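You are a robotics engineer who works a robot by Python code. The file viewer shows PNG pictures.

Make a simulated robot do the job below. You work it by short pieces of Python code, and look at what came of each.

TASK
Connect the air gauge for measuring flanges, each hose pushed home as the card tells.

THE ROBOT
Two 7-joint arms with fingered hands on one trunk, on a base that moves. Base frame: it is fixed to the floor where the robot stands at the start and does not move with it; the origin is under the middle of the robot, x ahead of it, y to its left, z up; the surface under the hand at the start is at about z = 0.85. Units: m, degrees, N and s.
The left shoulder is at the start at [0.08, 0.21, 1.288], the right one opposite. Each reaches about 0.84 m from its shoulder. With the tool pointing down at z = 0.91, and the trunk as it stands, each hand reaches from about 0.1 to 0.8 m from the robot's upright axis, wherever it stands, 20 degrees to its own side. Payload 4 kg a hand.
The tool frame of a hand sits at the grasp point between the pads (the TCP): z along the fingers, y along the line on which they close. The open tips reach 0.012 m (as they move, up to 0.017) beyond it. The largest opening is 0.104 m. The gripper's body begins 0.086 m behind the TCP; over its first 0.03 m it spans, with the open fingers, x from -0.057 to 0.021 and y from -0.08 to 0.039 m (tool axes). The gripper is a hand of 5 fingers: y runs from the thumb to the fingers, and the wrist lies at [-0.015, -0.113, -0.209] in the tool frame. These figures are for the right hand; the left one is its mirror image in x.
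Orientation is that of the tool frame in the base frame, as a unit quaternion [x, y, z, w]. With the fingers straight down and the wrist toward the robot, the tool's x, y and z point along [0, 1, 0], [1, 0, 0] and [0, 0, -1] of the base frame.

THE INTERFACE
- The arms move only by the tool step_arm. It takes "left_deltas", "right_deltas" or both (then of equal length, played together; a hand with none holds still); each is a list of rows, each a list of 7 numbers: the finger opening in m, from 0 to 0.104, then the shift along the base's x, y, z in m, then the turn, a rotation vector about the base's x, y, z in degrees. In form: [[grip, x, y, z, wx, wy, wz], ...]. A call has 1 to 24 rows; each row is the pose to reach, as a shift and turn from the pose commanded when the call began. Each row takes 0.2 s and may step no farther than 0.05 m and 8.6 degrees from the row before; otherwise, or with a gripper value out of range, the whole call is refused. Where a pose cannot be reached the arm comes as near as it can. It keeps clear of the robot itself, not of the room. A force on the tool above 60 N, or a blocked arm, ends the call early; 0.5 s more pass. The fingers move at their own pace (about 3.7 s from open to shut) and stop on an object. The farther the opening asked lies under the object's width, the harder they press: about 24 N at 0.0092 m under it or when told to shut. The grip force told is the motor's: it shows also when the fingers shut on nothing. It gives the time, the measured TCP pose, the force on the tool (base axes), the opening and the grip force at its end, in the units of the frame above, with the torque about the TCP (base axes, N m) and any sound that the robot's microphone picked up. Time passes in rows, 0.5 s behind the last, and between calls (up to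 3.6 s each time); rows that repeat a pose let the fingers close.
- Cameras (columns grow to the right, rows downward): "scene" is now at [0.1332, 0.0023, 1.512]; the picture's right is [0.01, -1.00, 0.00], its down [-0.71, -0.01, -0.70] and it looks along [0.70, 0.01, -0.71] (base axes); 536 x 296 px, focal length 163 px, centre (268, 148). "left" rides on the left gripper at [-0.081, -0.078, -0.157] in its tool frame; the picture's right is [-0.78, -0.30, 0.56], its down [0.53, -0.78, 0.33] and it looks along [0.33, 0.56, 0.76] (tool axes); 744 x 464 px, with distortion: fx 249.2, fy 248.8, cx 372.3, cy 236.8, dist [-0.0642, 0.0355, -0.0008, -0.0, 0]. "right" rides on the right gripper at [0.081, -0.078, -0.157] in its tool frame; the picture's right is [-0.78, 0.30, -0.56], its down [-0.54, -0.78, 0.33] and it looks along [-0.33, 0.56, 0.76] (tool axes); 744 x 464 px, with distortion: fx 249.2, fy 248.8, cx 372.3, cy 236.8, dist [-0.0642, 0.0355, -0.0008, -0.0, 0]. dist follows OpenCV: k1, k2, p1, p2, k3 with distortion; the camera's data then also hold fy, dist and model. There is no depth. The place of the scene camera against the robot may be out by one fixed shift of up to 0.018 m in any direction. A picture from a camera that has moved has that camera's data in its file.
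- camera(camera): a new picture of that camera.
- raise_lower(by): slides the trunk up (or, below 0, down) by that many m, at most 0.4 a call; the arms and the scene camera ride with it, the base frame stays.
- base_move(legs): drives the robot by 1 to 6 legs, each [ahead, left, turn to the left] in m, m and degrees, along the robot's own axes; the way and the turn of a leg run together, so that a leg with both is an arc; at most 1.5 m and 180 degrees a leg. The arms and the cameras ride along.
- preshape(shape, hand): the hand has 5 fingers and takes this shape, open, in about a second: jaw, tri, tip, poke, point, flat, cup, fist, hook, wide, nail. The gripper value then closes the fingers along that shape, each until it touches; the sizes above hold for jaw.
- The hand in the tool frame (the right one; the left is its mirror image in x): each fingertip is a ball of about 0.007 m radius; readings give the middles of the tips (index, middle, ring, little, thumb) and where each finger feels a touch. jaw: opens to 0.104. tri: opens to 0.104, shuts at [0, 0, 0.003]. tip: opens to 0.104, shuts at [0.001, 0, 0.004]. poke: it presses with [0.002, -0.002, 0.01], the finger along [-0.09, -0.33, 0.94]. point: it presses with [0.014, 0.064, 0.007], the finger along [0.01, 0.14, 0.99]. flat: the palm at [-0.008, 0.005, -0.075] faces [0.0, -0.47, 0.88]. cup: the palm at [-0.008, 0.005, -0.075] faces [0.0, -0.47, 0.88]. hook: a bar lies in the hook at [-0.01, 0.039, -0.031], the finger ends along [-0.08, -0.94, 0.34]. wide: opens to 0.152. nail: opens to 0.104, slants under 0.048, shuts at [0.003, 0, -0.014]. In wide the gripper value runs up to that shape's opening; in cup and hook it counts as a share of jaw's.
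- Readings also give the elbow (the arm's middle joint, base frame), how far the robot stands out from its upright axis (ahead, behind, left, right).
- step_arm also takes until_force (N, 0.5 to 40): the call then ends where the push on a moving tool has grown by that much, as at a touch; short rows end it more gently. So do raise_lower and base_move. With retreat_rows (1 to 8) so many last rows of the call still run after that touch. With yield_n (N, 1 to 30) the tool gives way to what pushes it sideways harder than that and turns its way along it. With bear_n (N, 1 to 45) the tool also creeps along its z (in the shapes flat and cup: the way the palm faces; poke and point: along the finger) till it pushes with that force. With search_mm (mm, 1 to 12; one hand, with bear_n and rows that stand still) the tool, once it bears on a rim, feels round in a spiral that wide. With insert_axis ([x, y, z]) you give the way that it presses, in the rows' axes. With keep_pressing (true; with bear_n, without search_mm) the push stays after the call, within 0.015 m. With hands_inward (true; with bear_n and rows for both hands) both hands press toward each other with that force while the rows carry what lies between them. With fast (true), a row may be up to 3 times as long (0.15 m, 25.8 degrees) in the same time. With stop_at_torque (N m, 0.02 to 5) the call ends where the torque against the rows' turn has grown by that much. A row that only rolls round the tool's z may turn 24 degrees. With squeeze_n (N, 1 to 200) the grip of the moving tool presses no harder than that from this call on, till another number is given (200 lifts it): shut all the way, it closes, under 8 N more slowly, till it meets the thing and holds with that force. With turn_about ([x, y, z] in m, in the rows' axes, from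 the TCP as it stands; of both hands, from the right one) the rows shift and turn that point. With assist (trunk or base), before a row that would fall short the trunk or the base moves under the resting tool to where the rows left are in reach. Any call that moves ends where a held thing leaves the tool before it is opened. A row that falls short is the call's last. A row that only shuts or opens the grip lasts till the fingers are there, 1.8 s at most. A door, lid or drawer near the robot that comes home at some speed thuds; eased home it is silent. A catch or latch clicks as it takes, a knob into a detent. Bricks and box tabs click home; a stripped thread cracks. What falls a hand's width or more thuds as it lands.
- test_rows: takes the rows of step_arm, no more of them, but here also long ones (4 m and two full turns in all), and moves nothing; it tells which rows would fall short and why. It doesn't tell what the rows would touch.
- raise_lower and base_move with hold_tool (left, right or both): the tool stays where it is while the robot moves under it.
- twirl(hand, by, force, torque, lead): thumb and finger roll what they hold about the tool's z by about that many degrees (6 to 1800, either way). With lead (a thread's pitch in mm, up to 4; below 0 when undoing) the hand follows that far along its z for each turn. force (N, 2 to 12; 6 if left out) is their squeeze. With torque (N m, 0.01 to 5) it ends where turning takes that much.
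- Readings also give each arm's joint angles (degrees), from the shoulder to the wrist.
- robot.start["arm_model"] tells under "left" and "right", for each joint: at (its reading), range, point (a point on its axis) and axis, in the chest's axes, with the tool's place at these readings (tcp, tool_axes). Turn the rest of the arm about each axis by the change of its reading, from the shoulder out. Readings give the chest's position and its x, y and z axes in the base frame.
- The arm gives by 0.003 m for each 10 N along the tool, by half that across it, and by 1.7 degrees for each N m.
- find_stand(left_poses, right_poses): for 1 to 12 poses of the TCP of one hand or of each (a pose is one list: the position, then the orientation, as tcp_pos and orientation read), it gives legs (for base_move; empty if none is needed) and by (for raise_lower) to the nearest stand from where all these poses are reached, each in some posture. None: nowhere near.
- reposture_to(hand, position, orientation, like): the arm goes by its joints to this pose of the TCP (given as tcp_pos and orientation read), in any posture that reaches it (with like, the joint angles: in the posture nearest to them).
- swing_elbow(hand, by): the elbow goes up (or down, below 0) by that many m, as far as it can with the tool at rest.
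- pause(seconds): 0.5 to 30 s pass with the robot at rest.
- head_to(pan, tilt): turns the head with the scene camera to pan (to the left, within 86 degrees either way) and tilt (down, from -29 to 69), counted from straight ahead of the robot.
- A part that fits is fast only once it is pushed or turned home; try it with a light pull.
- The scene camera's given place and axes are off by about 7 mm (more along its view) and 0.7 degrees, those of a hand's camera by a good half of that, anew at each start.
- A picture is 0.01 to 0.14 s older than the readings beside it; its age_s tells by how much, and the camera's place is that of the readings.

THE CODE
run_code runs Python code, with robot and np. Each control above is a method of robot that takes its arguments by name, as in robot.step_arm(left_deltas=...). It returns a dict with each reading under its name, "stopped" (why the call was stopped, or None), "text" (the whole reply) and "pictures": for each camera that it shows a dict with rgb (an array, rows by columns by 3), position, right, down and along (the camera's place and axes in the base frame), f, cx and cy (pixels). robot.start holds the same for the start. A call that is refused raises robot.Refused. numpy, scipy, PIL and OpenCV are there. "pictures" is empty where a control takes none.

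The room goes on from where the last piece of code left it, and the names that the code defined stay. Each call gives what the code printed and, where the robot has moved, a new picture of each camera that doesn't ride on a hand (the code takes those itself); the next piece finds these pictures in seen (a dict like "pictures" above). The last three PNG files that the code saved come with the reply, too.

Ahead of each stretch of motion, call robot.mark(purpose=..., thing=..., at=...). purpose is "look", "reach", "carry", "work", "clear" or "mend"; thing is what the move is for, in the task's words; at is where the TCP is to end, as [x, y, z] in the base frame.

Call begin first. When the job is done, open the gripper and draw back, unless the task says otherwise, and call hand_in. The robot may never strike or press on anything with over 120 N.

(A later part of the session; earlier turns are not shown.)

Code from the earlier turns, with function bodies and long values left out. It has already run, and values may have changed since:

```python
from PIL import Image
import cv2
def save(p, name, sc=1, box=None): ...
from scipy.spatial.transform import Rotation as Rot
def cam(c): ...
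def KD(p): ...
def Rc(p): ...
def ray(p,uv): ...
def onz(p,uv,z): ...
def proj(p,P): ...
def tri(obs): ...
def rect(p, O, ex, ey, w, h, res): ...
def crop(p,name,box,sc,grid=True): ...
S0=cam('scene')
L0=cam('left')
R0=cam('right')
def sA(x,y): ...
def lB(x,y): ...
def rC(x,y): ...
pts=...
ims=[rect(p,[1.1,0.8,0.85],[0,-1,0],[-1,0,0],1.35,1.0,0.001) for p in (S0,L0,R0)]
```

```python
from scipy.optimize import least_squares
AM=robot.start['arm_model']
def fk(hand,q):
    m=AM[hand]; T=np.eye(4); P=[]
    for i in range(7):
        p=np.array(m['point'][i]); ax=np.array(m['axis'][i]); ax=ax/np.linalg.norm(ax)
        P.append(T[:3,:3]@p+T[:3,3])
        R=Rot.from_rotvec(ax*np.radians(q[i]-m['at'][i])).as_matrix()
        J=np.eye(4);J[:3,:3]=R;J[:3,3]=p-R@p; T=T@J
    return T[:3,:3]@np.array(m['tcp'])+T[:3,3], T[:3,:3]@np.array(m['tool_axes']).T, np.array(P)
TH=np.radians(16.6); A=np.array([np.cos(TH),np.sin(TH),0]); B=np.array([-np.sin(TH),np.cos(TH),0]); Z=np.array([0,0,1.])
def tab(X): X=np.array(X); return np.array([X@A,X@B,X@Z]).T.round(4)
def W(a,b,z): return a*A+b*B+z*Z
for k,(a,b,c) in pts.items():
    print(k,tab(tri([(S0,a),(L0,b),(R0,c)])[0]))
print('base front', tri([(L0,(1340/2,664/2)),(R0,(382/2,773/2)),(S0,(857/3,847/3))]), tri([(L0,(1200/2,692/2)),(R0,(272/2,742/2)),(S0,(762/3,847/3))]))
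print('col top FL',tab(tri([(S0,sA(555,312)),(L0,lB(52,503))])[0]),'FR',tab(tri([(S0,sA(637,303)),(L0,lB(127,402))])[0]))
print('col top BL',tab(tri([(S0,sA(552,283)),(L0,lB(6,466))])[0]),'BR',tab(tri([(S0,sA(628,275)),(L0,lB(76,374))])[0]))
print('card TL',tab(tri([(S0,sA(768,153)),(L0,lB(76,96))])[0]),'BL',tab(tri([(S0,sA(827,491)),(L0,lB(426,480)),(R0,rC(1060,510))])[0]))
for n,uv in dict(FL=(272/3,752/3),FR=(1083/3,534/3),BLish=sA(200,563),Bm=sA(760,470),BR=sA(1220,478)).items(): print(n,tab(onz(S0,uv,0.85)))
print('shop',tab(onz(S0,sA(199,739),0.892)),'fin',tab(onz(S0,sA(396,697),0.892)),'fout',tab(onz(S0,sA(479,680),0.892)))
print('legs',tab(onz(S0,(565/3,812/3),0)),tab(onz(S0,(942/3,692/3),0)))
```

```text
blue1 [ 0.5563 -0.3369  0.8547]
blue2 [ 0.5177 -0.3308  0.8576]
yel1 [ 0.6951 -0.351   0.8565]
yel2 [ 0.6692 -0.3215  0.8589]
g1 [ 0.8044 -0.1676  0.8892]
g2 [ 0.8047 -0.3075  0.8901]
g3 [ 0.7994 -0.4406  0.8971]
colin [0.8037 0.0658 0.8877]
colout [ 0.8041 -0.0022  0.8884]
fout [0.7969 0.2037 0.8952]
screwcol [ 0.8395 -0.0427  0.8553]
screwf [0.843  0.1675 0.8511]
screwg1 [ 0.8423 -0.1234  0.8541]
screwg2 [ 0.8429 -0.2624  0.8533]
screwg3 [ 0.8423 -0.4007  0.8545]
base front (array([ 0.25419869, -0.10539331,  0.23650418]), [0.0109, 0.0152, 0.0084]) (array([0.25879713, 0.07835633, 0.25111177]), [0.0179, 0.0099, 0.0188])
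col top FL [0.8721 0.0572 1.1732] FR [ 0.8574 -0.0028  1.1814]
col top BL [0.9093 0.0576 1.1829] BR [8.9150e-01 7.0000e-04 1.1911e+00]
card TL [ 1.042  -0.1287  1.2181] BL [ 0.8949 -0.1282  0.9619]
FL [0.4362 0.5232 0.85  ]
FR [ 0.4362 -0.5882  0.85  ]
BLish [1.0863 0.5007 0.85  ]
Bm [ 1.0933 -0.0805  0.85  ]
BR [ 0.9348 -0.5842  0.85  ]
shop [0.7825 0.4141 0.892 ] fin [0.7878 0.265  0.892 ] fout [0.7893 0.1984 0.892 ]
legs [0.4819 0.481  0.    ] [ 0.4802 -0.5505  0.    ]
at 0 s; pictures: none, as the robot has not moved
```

```python
def hd(psi): return np.array([np.cos(np.radians(psi)),np.sin(np.radians(psi)),0])
def toolR(hand,psi,lean):
    d=hd(psi); t=np.radians(lean)
    e=np.cos(t)*d+np.sin(t)*Z; z=np.sin(t)*d-np.cos(t)*Z
    x=e if hand=='right' else -e
    return np.array([x,np.cross(z,x),z]).T
def chest_at(a,b,z=1.2877,head=16.6):
    R=Rot.from_euler('z',head,degrees=True).as_matrix()
    return W(a,b,z)+R@np.array([0.004,0,0]),R
def ik(hand,P,R,ch,q0=None,wq=0.0005):
    C,RC=ch; Pc=RC.T@(P-C); Rcc=RC.T@R
    rg=np.array(AM[hand]['range']); q0=np.clip(np.array(AM[hand]['at'] if q0 is None else q0,float),rg[:,0]+.5,rg[:,1]-.5)
    def f(q):
        p,r,_=fk(hand,q)
        return np.r_[(p-Pc)*10,Rot.from_matrix(Rcc.T@r).as_rotvec()*3,(q-q0)*wq]
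    s=least_squares(f,q0,bounds=(rg[:,0],rg[:,1]))
    p,r,J=fk(hand,s.x)
    return s.x,np.linalg.norm(p-Pc),np.degrees(np.linalg.norm(Rot.from_matrix(Rcc.T@r).as_rotvec())),(J@RC.T+C)
np.set_printoptions(suppress=True,linewidth=200)
for st in [(0.12,-0.15),(0.2,-0.15),(0.2,-0.25),(0.15,0.0)]:
  for zc in (1.2877,):
    ch=chest_at(*st,zc)
    for lean in (20,40):
        print('stand',st,zc,'lean',lean)
        q=None
        for n,P,psi in [('pick',W(0.556,-0.337,0.86),-83),('shop',W(0.77,0.41,0.89),16.6),('fin',W(0.77,0.265,0.89),16.6)]:
            q,e,er,J=ik('left',P,toolR('left',psi,lean),ch,q)
            print('  ',n,q.round(0),round(e,3),round(er,1),'elbow',tab(J[3]),'wrist',tab(J[5]))
```

```text
stand (0.12, -0.15) 1.2877 lean 20
   pick [ -6.  40. -76.  74.   8. -57.  82.] 0.0 0.0 elbow [0.3918 0.0596 1.0561] wrist [ 0.4585 -0.2336  1.0516]
   shop [ 38.  62. -59.  25.  13. -54.  98.] 0.0 0.0 elbow [0.3963 0.2318 1.1386] wrist [0.6843 0.2965 1.0815]
   fin [ 33.  54. -63.  47.   5. -73. 113.] 0.0 0.0 elbow [0.3895 0.2053 1.1055] wrist [0.6844 0.1516 1.0815]
stand (0.12, -0.15) 1.2877 lean 40
   pick [  2.  23. -62.  75.  11. -35.  66.] 0.0 0.0 elbow [0.3093 0.0809 1.0086] wrist [ 0.4686 -0.174   1.0107]
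   shop [ 43.  45. -37.  42. -13. -40. 105.] 0.0 0.0 elbow [0.3384 0.2054 1.0644] wrist [0.624  0.2966 1.0407]
   fin [ 34.  34. -40.  60. -24. -58. 118.] 0.0 0.0 elbow [0.3236 0.1582 1.0322] wrist [0.624  0.1516 1.0407]
stand (0.2, -0.15) 1.2877 lean 20
   pick [ -4.  35. -85.  85.  -0. -65.  92.] 0.0 0.0 elbow [0.4534 0.0669 1.0422] wrist [ 0.4585 -0.2336  1.0516]
   shop [ 56.  48. -59.  56.   3. -65.  95.] 0.0 0.0 elbow [0.3873 0.2498 1.0815] wrist [0.6843 0.2965 1.0815]
   fin [ 49.  40. -63.  72.  -5. -82. 108.] 0.0 0.0 elbow [0.391  0.2109 1.0532] wrist [0.6844 0.1516 1.0815]
stand (0.2, -0.15) 1.2877 lean 40
   pick [ 12.  10. -72.  87.  -3. -39.  70.] 0.0 0.0 elbow [0.3214 0.0874 0.9916] wrist [ 0.4687 -0.174   1.0108]
   shop [ 56.  30. -36.  65. -12. -44.  92.] 0.0 0.0 elbow [0.3481 0.1788 1.0206] wrist [0.624  0.2966 1.0407]
   fin [ 46.  18. -41.  80. -28. -58. 108.] 0.0 0.0 elbow [0.3274 0.1258 0.9987] wrist [0.624  0.1516 1.0407]
stand (0.2, -0.25) 1.2877 lean 20
   pick [  34.   30. -107.  100.   -2.  -61.   82.] 0.0 0.0 elbow [0.3983 0.0601 1.0305] wrist [ 0.4586 -0.2336  1.0516]
   shop [ 56.  62. -72.  32.  25. -48.  90.] 0.0 0.0 elbow [0.4105 0.1893 1.1447] wrist [0.6842 0.2965 1.0815]
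   fin [ 59.  53. -78.  62.  12. -70. 108.] 0.0 0.0 elbow [0.3856 0.1745 1.1064] wrist [0.6844 0.1516 1.0815]
stand (0.2, -0.25) 1.2877 lean 40
   pick [  67.   23. -125.   99.    8.  -34.   69.] 0.0 0.0 elbow [0.3161 0.0848 1.0173] wrist [ 0.4688 -0.1741  1.0108]
   shop [ 69.  56. -80.  44.  16. -31. 110.] 0.0 0.0 elbow [0.351  0.1975 1.1189] wrist [0.6239 0.2965 1.0407]
   fin [ 72.  44. -83.  71.  -4. -53. 124.] 0.0 0.0 elbow [0.3252 0.1628 1.0714] wrist [0.624  0.1516 1.0407]
stand (0.15, 0.0) 1.2877 lean 20
   pick [-42.  57. -72.  39.  17. -51.  96.] 0.0 0.0 elbow [0.4277 0.058  1.1188] wrist [ 0.4585 -0.2335  1.0516]
   shop [ 37.  47. -57.  58.  -2. -78. 110.] 0.0 0.0 elbow [0.3888 0.3511 1.0754] wrist [0.6844 0.2966 1.0815]
   fin [ 20.  46. -58.  59.  -4. -90. 124.] 0.0 0.0 elbow [0.4213 0.297  1.0729] wrist [0.6843 0.1516 1.0815]
stand (0.15, 0.0) 1.2877 lean 40
   pick [-34.  42. -58.  49.  -1. -34. 102.] 0.0 0.0 elbow [0.4014 0.115  1.0593] wrist [ 0.4686 -0.174   1.0109]
   shop [ 27.  25. -23.  69. -31. -57. 110.] 0.0 0.0 elbow [0.3265 0.2674 1.0092] wrist [0.624  0.2966 1.0407]
   fin [ 10.  25. -28.  70. -37. -73. 127.] 0.0 0.0 elbow [0.338  0.2388 1.0089] wrist [0.624  0.1516 1.0407]
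at 0 s; pictures: none, as the robot has not moved
```

```python
LAST=dict(robot.start)
def rd(r=None):
    global LAST
    if r is None: r=robot.camera(camera='scene')
    if 'left_tcp_pos' in r: LAST=r
    return LAST
def leg_to(a,b,head=16.6):
    x,y,h=LAST['robot x, y, heading']; d=W(a,b,0)[:2]-np.array([x,y]); dth=head-h
    m=np.radians(h+dth/2); s=np.sinc(np.radians(dth/2)/np.pi)
    return [float((d[0]*np.cos(m)+d[1]*np.sin(m))/s),float((-d[0]*np.sin(m)+d[1]*np.cos(m))/s),float(dth)]
leg=leg_to(0.15,-0.15); print(leg)
endL=W(0.15+0.414,-0.15+0.273,1.289)
robot.mark(purpose='reach',thing='blue hose',at=[float(v) for v in endL])
r=rd(robot.base_move(legs=[leg])); print(r['text'])
S1=cam('scene');L1=cam('left');R1=cam('right')
save(S1,'a.png',3);save(L1,'b.png',2);save(R1,'c.png',2)
print(robot.camera(camera='scene').keys())
```

```text
[0.17190837916541835, -0.12650629399558663, 16.400000000000002]
time: 2.3
left_tcp_pos: [0.5123, 0.277, 1.2893]
left_orientation: [0.6, 0.8, -0.002, 0.0]
left_force: [0.6, -0.3, -0.8]
left_torque: [0.05, 0.0, -0.03]
left_opening: 0.1036
left_gripper_force: 0.0
left_shape: jaw
left_fingertips: [[-0.0059, 0.0577, 0.0024], [0.011, 0.0585, 0.0044], [0.0283, 0.0601, 0.0005], [0.0427, 0.0572, -0.0182], [0.0003, -0.0588, 0.0021]]
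left_joint angles: [60.2, 91.2, -35.3, 110.0, 80.8, -115.4, 40.1]
left_elbow: [0.2676, 0.419, 1.2802]
right_tcp_pos: [0.6859, -0.0616, 1.3483]
right_orientation: [0.6, 0.8, -0.001, -0.002]
right_force: [-0.1, 0.1, 0.3]
right_torque: [0.01, -0.01, 0.0]
right_opening: 0.104
right_gripper_force: 0.0
right_shape: jaw
right_fingertips: [[0.0059, 0.0585, 0.0028], [-0.0106, 0.0591, 0.0045], [-0.0285, 0.0587, -0.0003], [-0.0432, 0.0567, -0.019], [-0.0004, -0.0589, 0.0016]]
right_joint angles: [25.1, 108.1, -47.3, 87.5, 71.4, -115.5, 54.7]
right_elbow: [0.6135, -0.3388, 1.3702]
trunk travel left (down, up): [-0.663, 0.177]
robot x, y, heading: [0.1909, -0.1012, 16.3]
stands out: [0.56, 0.27, 0.552, 0.422]
chest position: [0.1963, -0.0985, 1.2876]
chest axes: [[0.9599, 0.2804, -0.0034], [-0.2805, 0.9599, -0.0002], [0.0032, 0.0011, 1.0]]
head pan, tilt: [0.8, 45.4]
dict_keys(['stopped', 'text', 'taken', 'pictures'])
at 2 s; pictures: scene, a.png, b.png, c.png
```

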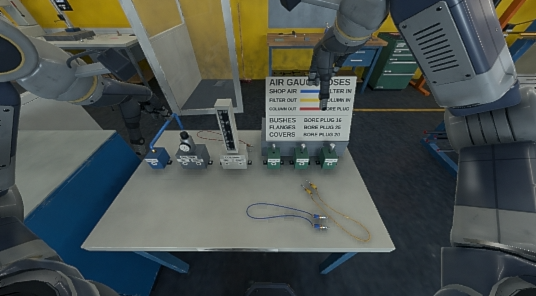

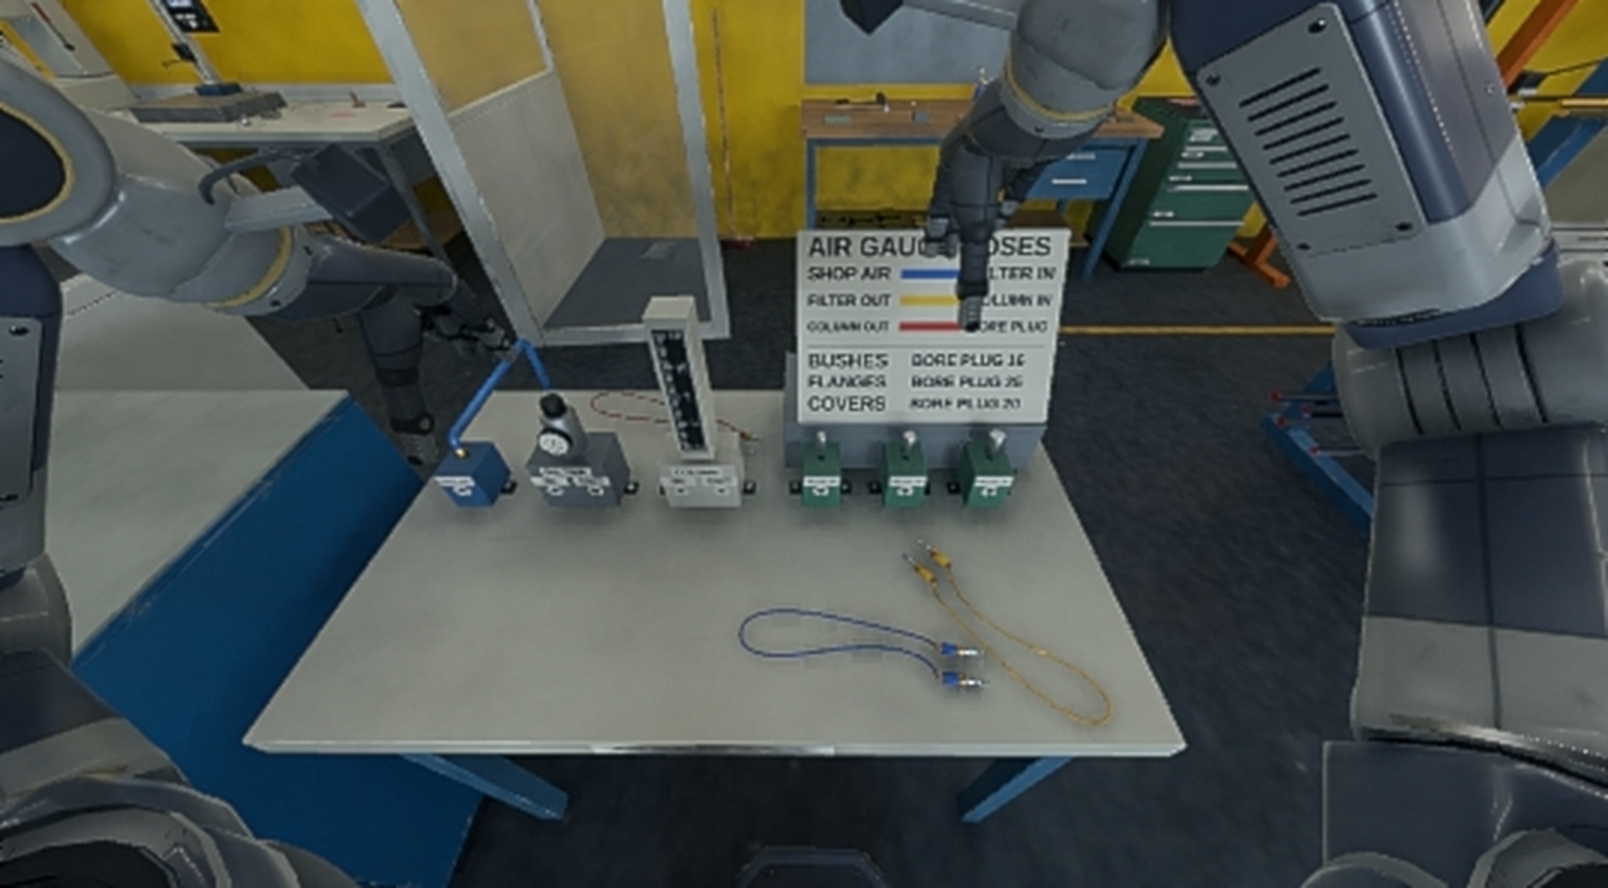

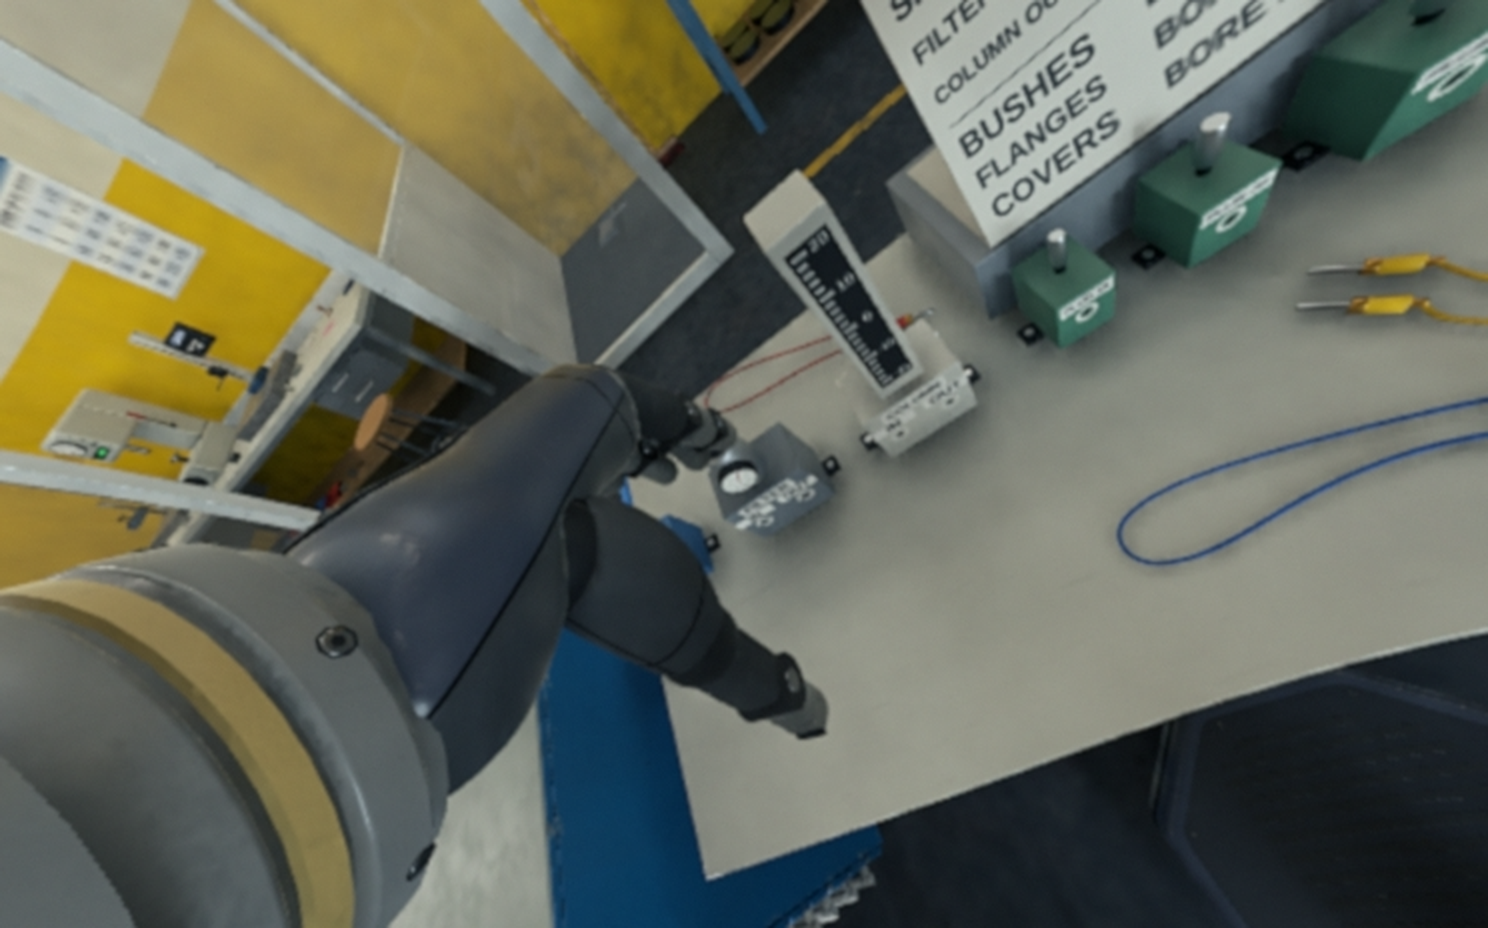

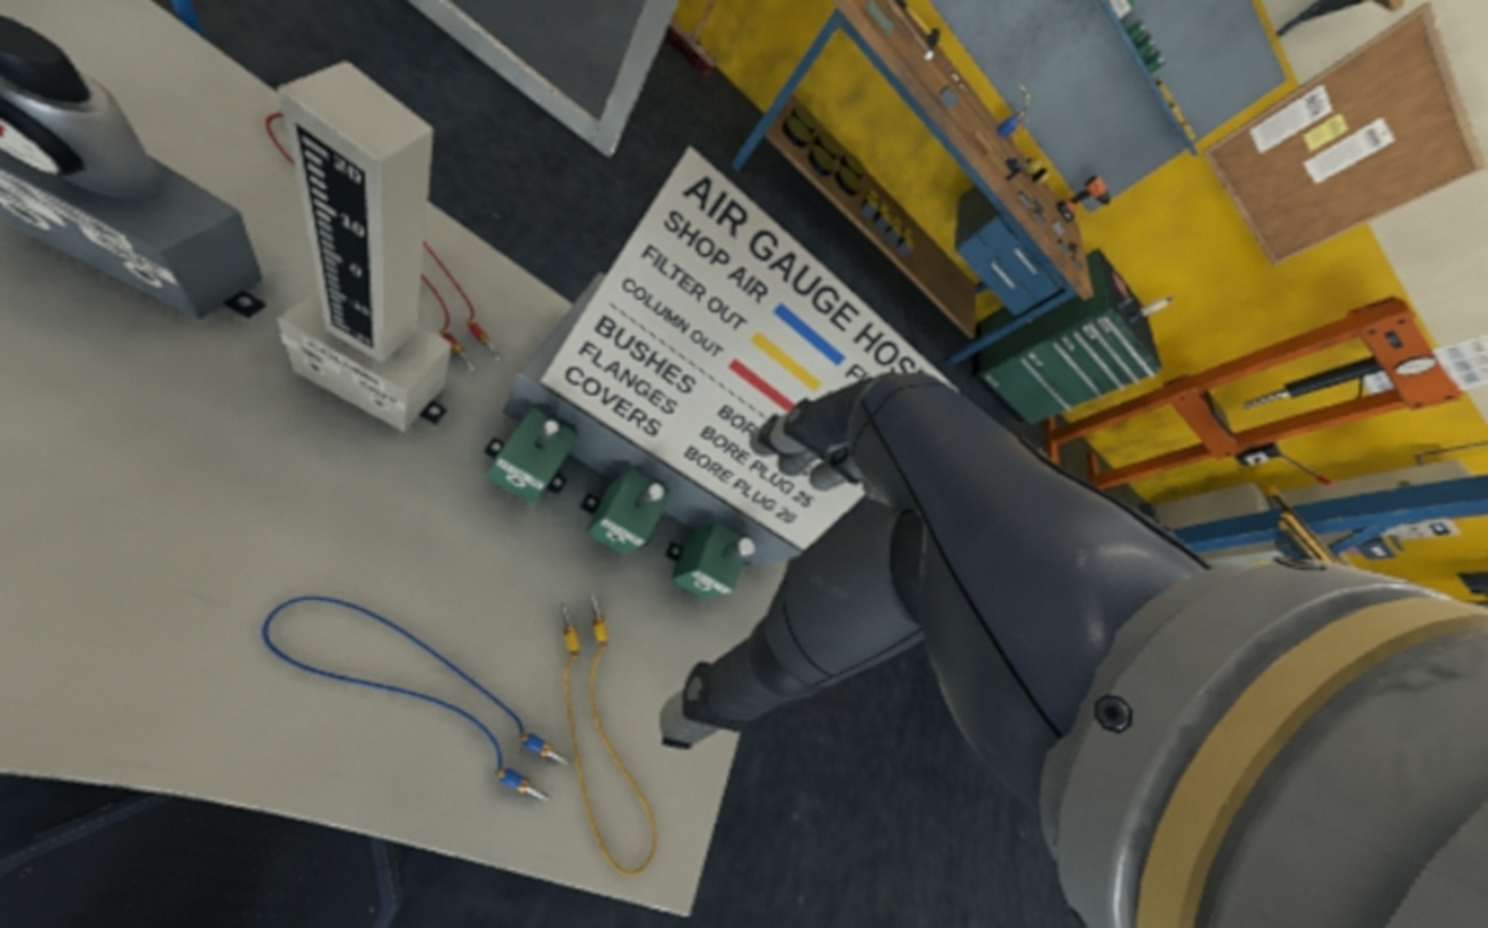

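```python
from scipy.spatial.transform import Slerp
from scipy.interpolate import PchipInterpolator
def pose(hand):
    return np.array(LAST[hand+'_tcp_pos'],float), Rot.from_quat(LAST[hand+'_orientation']).as_matrix()
GR={'left':0.104,'right':0.104}
def plan(hand,wps,step=0.04,ang=7.0,nmin=2,ease=True):
    # wps: list of (P,R or None,grip or None) -> absolute samples
    P0,R0_=pose(hand); Ps=[P0];Rs=[R0_];Gs=[GR[hand]]
    for P,R,g in wps:
        Ps.append(np.array(P,float));Rs.append(Rs[-1] if R is None else R);Gs.append(Gs[-1] if g is None else g)
    t=[0]
    for i in range(1,len(Ps)):
        t.append(t[-1]+max(np.linalg.norm(Ps[i]-Ps[i-1])/step,np.degrees(Rot.from_matrix(Rs[i]@Rs[i-1].T).magnitude())/ang,1e-3))
    t=np.array(t); fp=PchipInterpolator(t,np.array(Ps)); fr=Slerp(t,Rot.from_matrix(np.array(Rs)))
    n=max(nmin,int(np.ceil(t[-1]+(1.5 if ease else 0))))
    while True:
        v=np.ones(n)
        if ease and n>=4: v[0]=v[-1]=.4; v[1]=v[-2]=.8
        s=np.clip(np.cumsum(v)/v.sum()*t[-1],0,t[-1])
        PP=fp(s);RR=fr(s).as_matrix()
        dp=np.linalg.norm(np.diff(np.vstack([P0,PP]),axis=0),axis=1).max()
        if dp<0.049: break
        n+=1
    return [(PP[i],RR[i],float(np.interp(s[i],t,Gs))) for i in range(n)]
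def rows_of(samples,P0,R0_):
    return [[round(g,5)]+[float(v) for v in (P-P0)]+[float(v) for v in np.degrees(Rot.from_matrix(R@R0_.T).as_rotvec())] for P,R,g in samples]
def brief(hand):
    r=LAST;P,R=pose(hand)
    print('t',r['time'],'stopped',r['stopped'],'|',hand,'tab',tab(P),'F(tab)',tab(r[hand+'_force']).round(1),'T',r[hand+'_torque'],'open',r[hand+'_opening'],'gf',r[hand+'_gripper_force'],'q',r[hand+'_joint angles'],'elbow',tab(r[hand+'_elbow']))
    ex=[l for l in r['text'].split('\n') if not any(l.startswith(k) for k in ['time','left_tcp','left_ori','left_force:','left_torque:','left_open','left_grip','left_shape','left_fingertips','left_joint','left_elbow','right_tcp','right_ori','right_force:','right_torque:','right_open','right_grip','right_shape','right_fingertips','right_joint','right_elbow','trunk','robot x','stands','chest','head'])]
    if ex: print('   ',ex)
def go(hand,wps,step=0.04,ang=7.0,nmin=2,ease=True,hold=0,**kw):
    sm=plan(hand,wps,step,ang,nmin,ease); sm=sm+[sm[-1]]*hold; P0,R0_=pose(hand)
    while sm:
        ch,sm=sm[:24],sm[24:]
        r=rd(robot.step_arm(**{hand+'_deltas':rows_of(ch,P0,R0_)},**kw)); GR[hand]=ch[-1][2]
        P0,R0_=ch[-1][0],ch[-1][1]
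        if r['stopped']: break
    brief(hand); return r
def test(hand,wps,step=0.04,ang=7.0):
    sm=plan(hand,wps,step,ang); P0,R0_=pose(hand)
    if len(sm)>24: sm=[sm[i] for i in np.linspace(0,len(sm)-1,24).astype(int)]
    print(len(sm),robot.test_rows(**{hand+'_deltas':rows_of(sm,P0,R0_)})['text'])
def mark(p,t,at): robot.mark(purpose=p,thing=t,at=[float(v) for v in at])
mark('reach','blue hose',W(0.556,-0.337,0.862))
r=rd(robot.preshape(shape='tip',hand='left')); print(r['left_fingertips'],r['left_opening'])
test('left',[(W(0.55,-0.30,0.99),toolR('left',-83,22),0.04)])
Lp=cam('left');save(Lp,'b.png',2); Sp=cam('scene'); crop(Sp,'a.png',(60,40,220,180),8)
```

```text
[[-0.0007, 0.0582, 0.0032], [0.0085, -0.0027, -0.046], [0.0244, -0.0081, -0.0519], [0.037, -0.0085, -0.0563], [0.0003, -0.0588, 0.0021]] 0.1035
15 every row is in reach
left fingertips at the last pose, as now bent (base frame): [[0.671, -0.127, 0.988], [0.607, -0.108, 1.029], [0.601, -0.091, 1.03], [0.598, -0.079, 1.029], [0.555, -0.141, 0.989]]
at 3 s; pictures: scene, b.png, a.png
```

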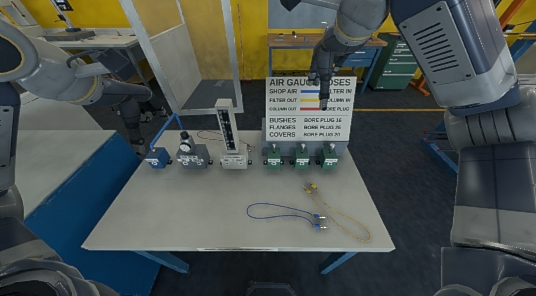

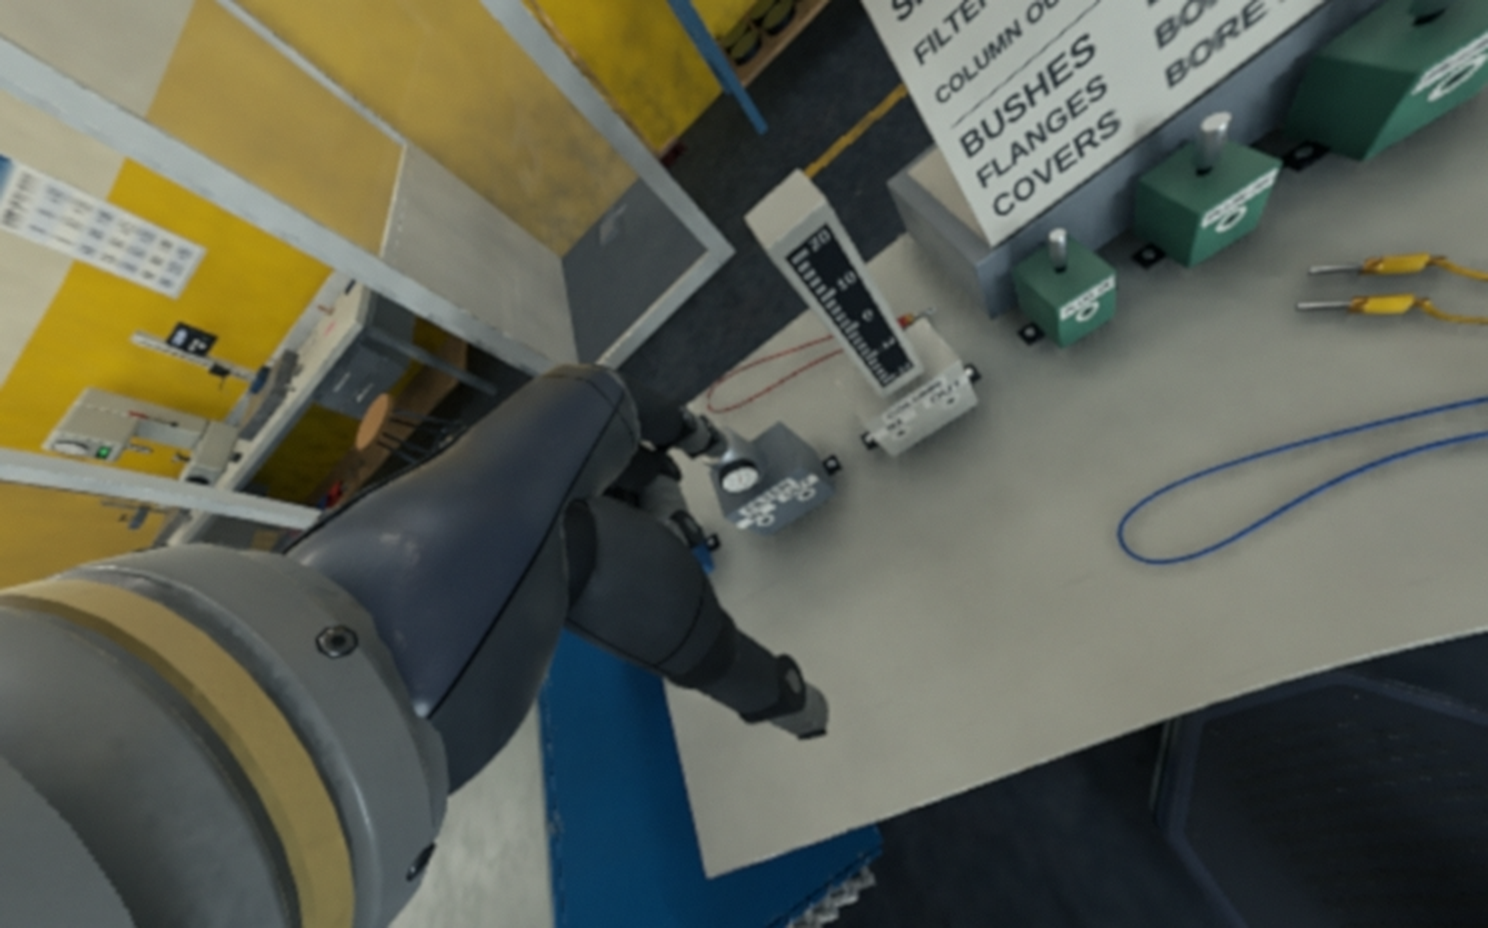

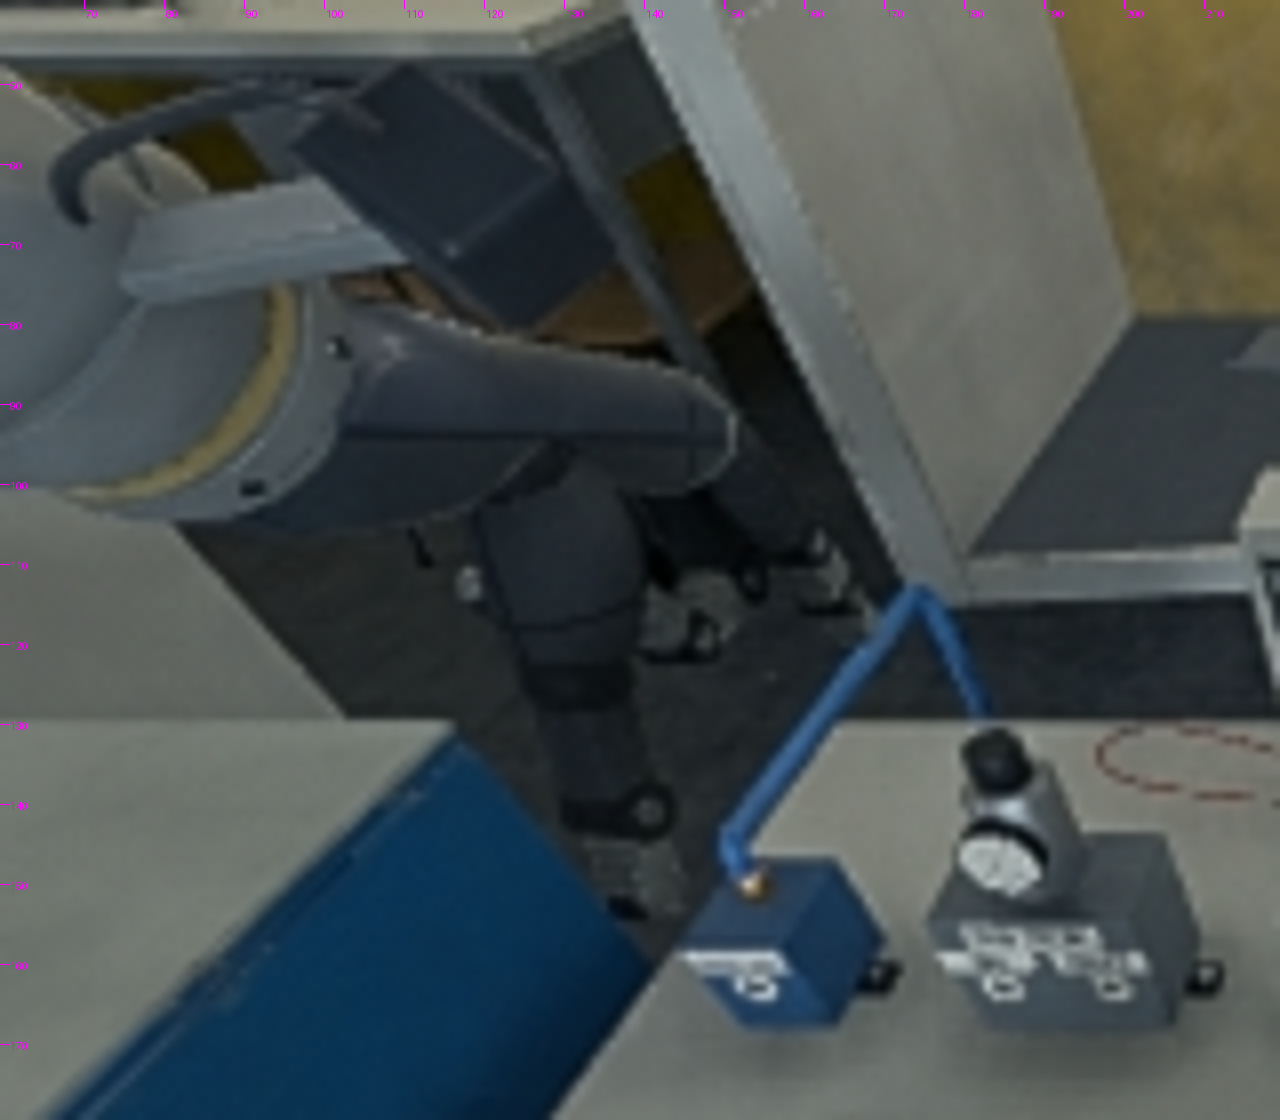

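```python
r=go('left',[(W(0.552,-0.305,0.975),toolR('left',-83,28),0.04)])
L2=cam('left');S2=cam('scene');R2=cam('right');save(L2,'b.png',2); save(R2,'c.png',2)
PL2=pose('left'); print(r['left_fingertips'],r['chest position'])
```

```text
t 7.3 stopped None | left tab [ 0.5523 -0.3064  0.9751] F(tab) [-0.7  0.6 -0.2] T [-0.02, 0.03, 0.04] open 0.0405 gf 0.1 q [9.2, 63.4, -98.1, 101.6, 22.8, -63.7, 105.2] elbow [0.4995 0.122  1.1563]
    ["left joints allow a turn about the tool's z of: [280.0, -110.0]"]
[[0.0001, 0.027, 0.0037], [0.0092, -0.004, -0.0467], [0.0251, -0.0071, -0.0553], [0.0366, -0.0099, -0.0626], [-0.0005, -0.0279, 0.0022]] [0.1955, -0.0984, 1.2863]
at 7 s; pictures: scene, b.png, c.png
```

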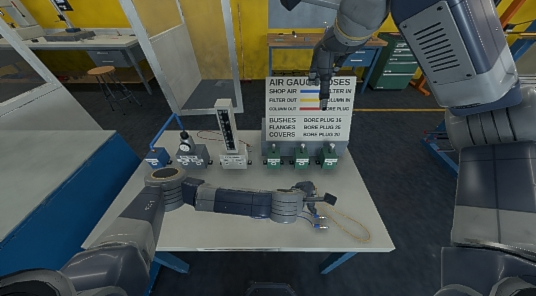

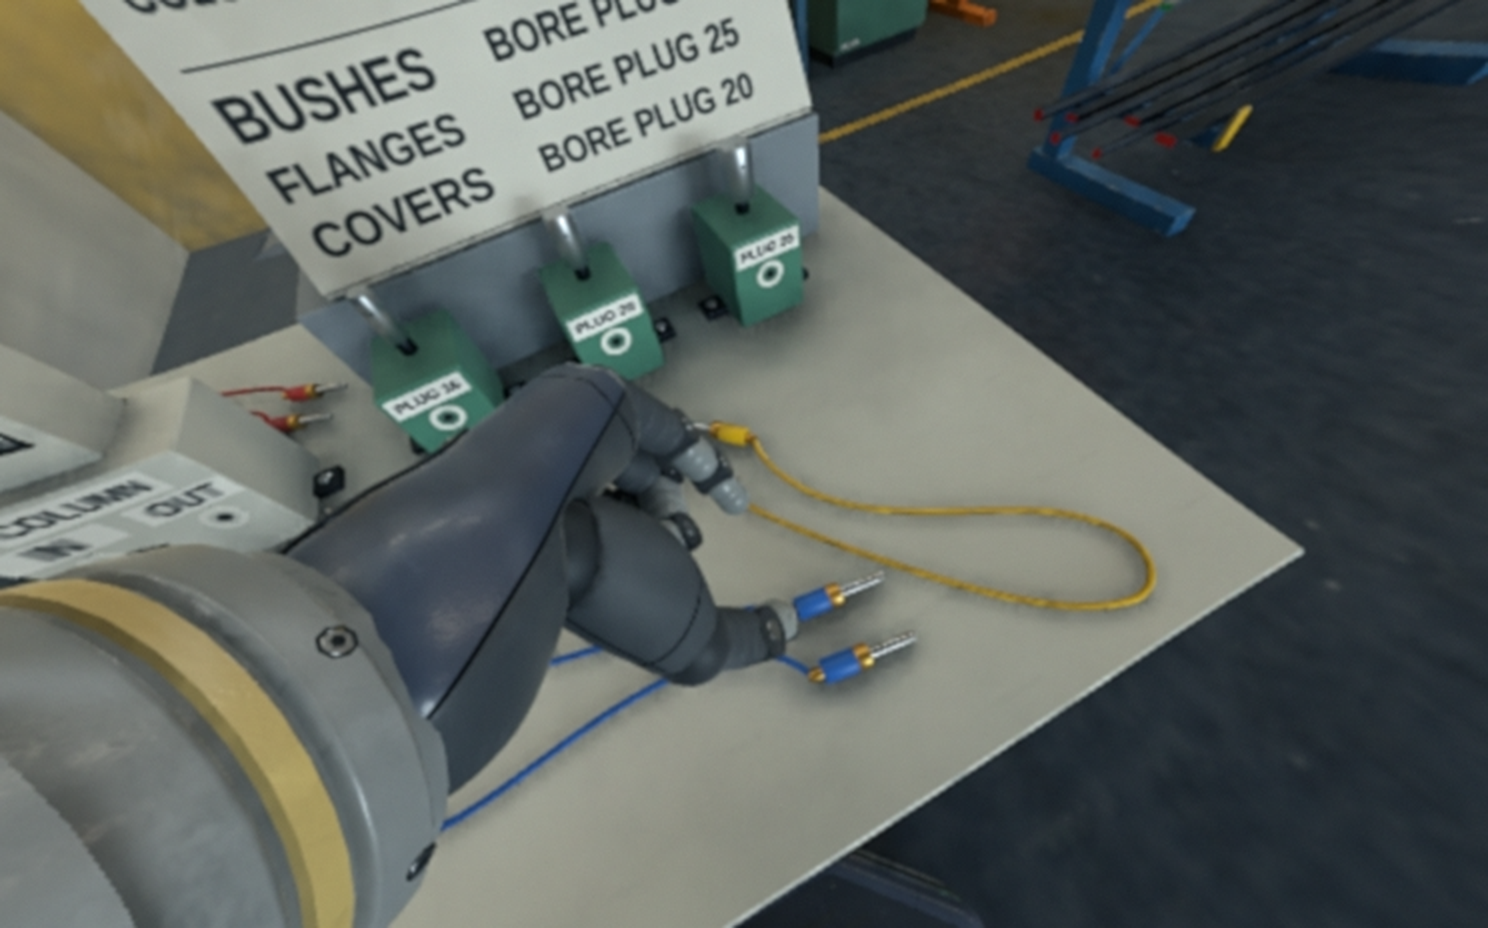

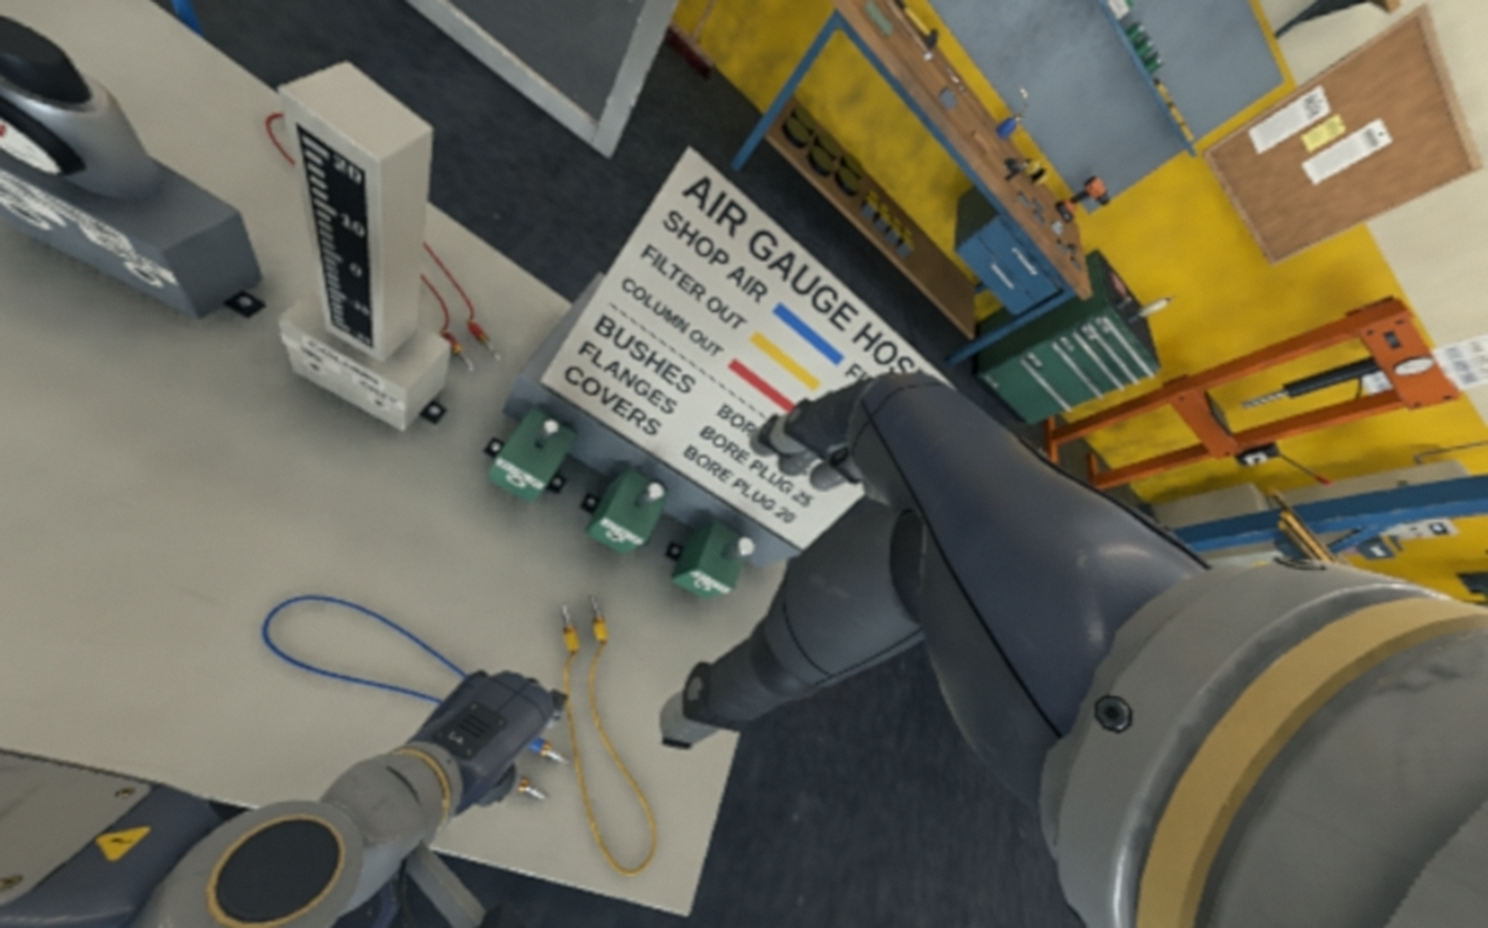

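```python
crop(L2,'a.png',(340,230,480,360),10)
crop(L2,'b.png',(90,90,420,290),5)
crop(R1,'c.png',(100,130,400,420),5)
```

```text
at 7 s; pictures: a.png, b.png, c.png
```

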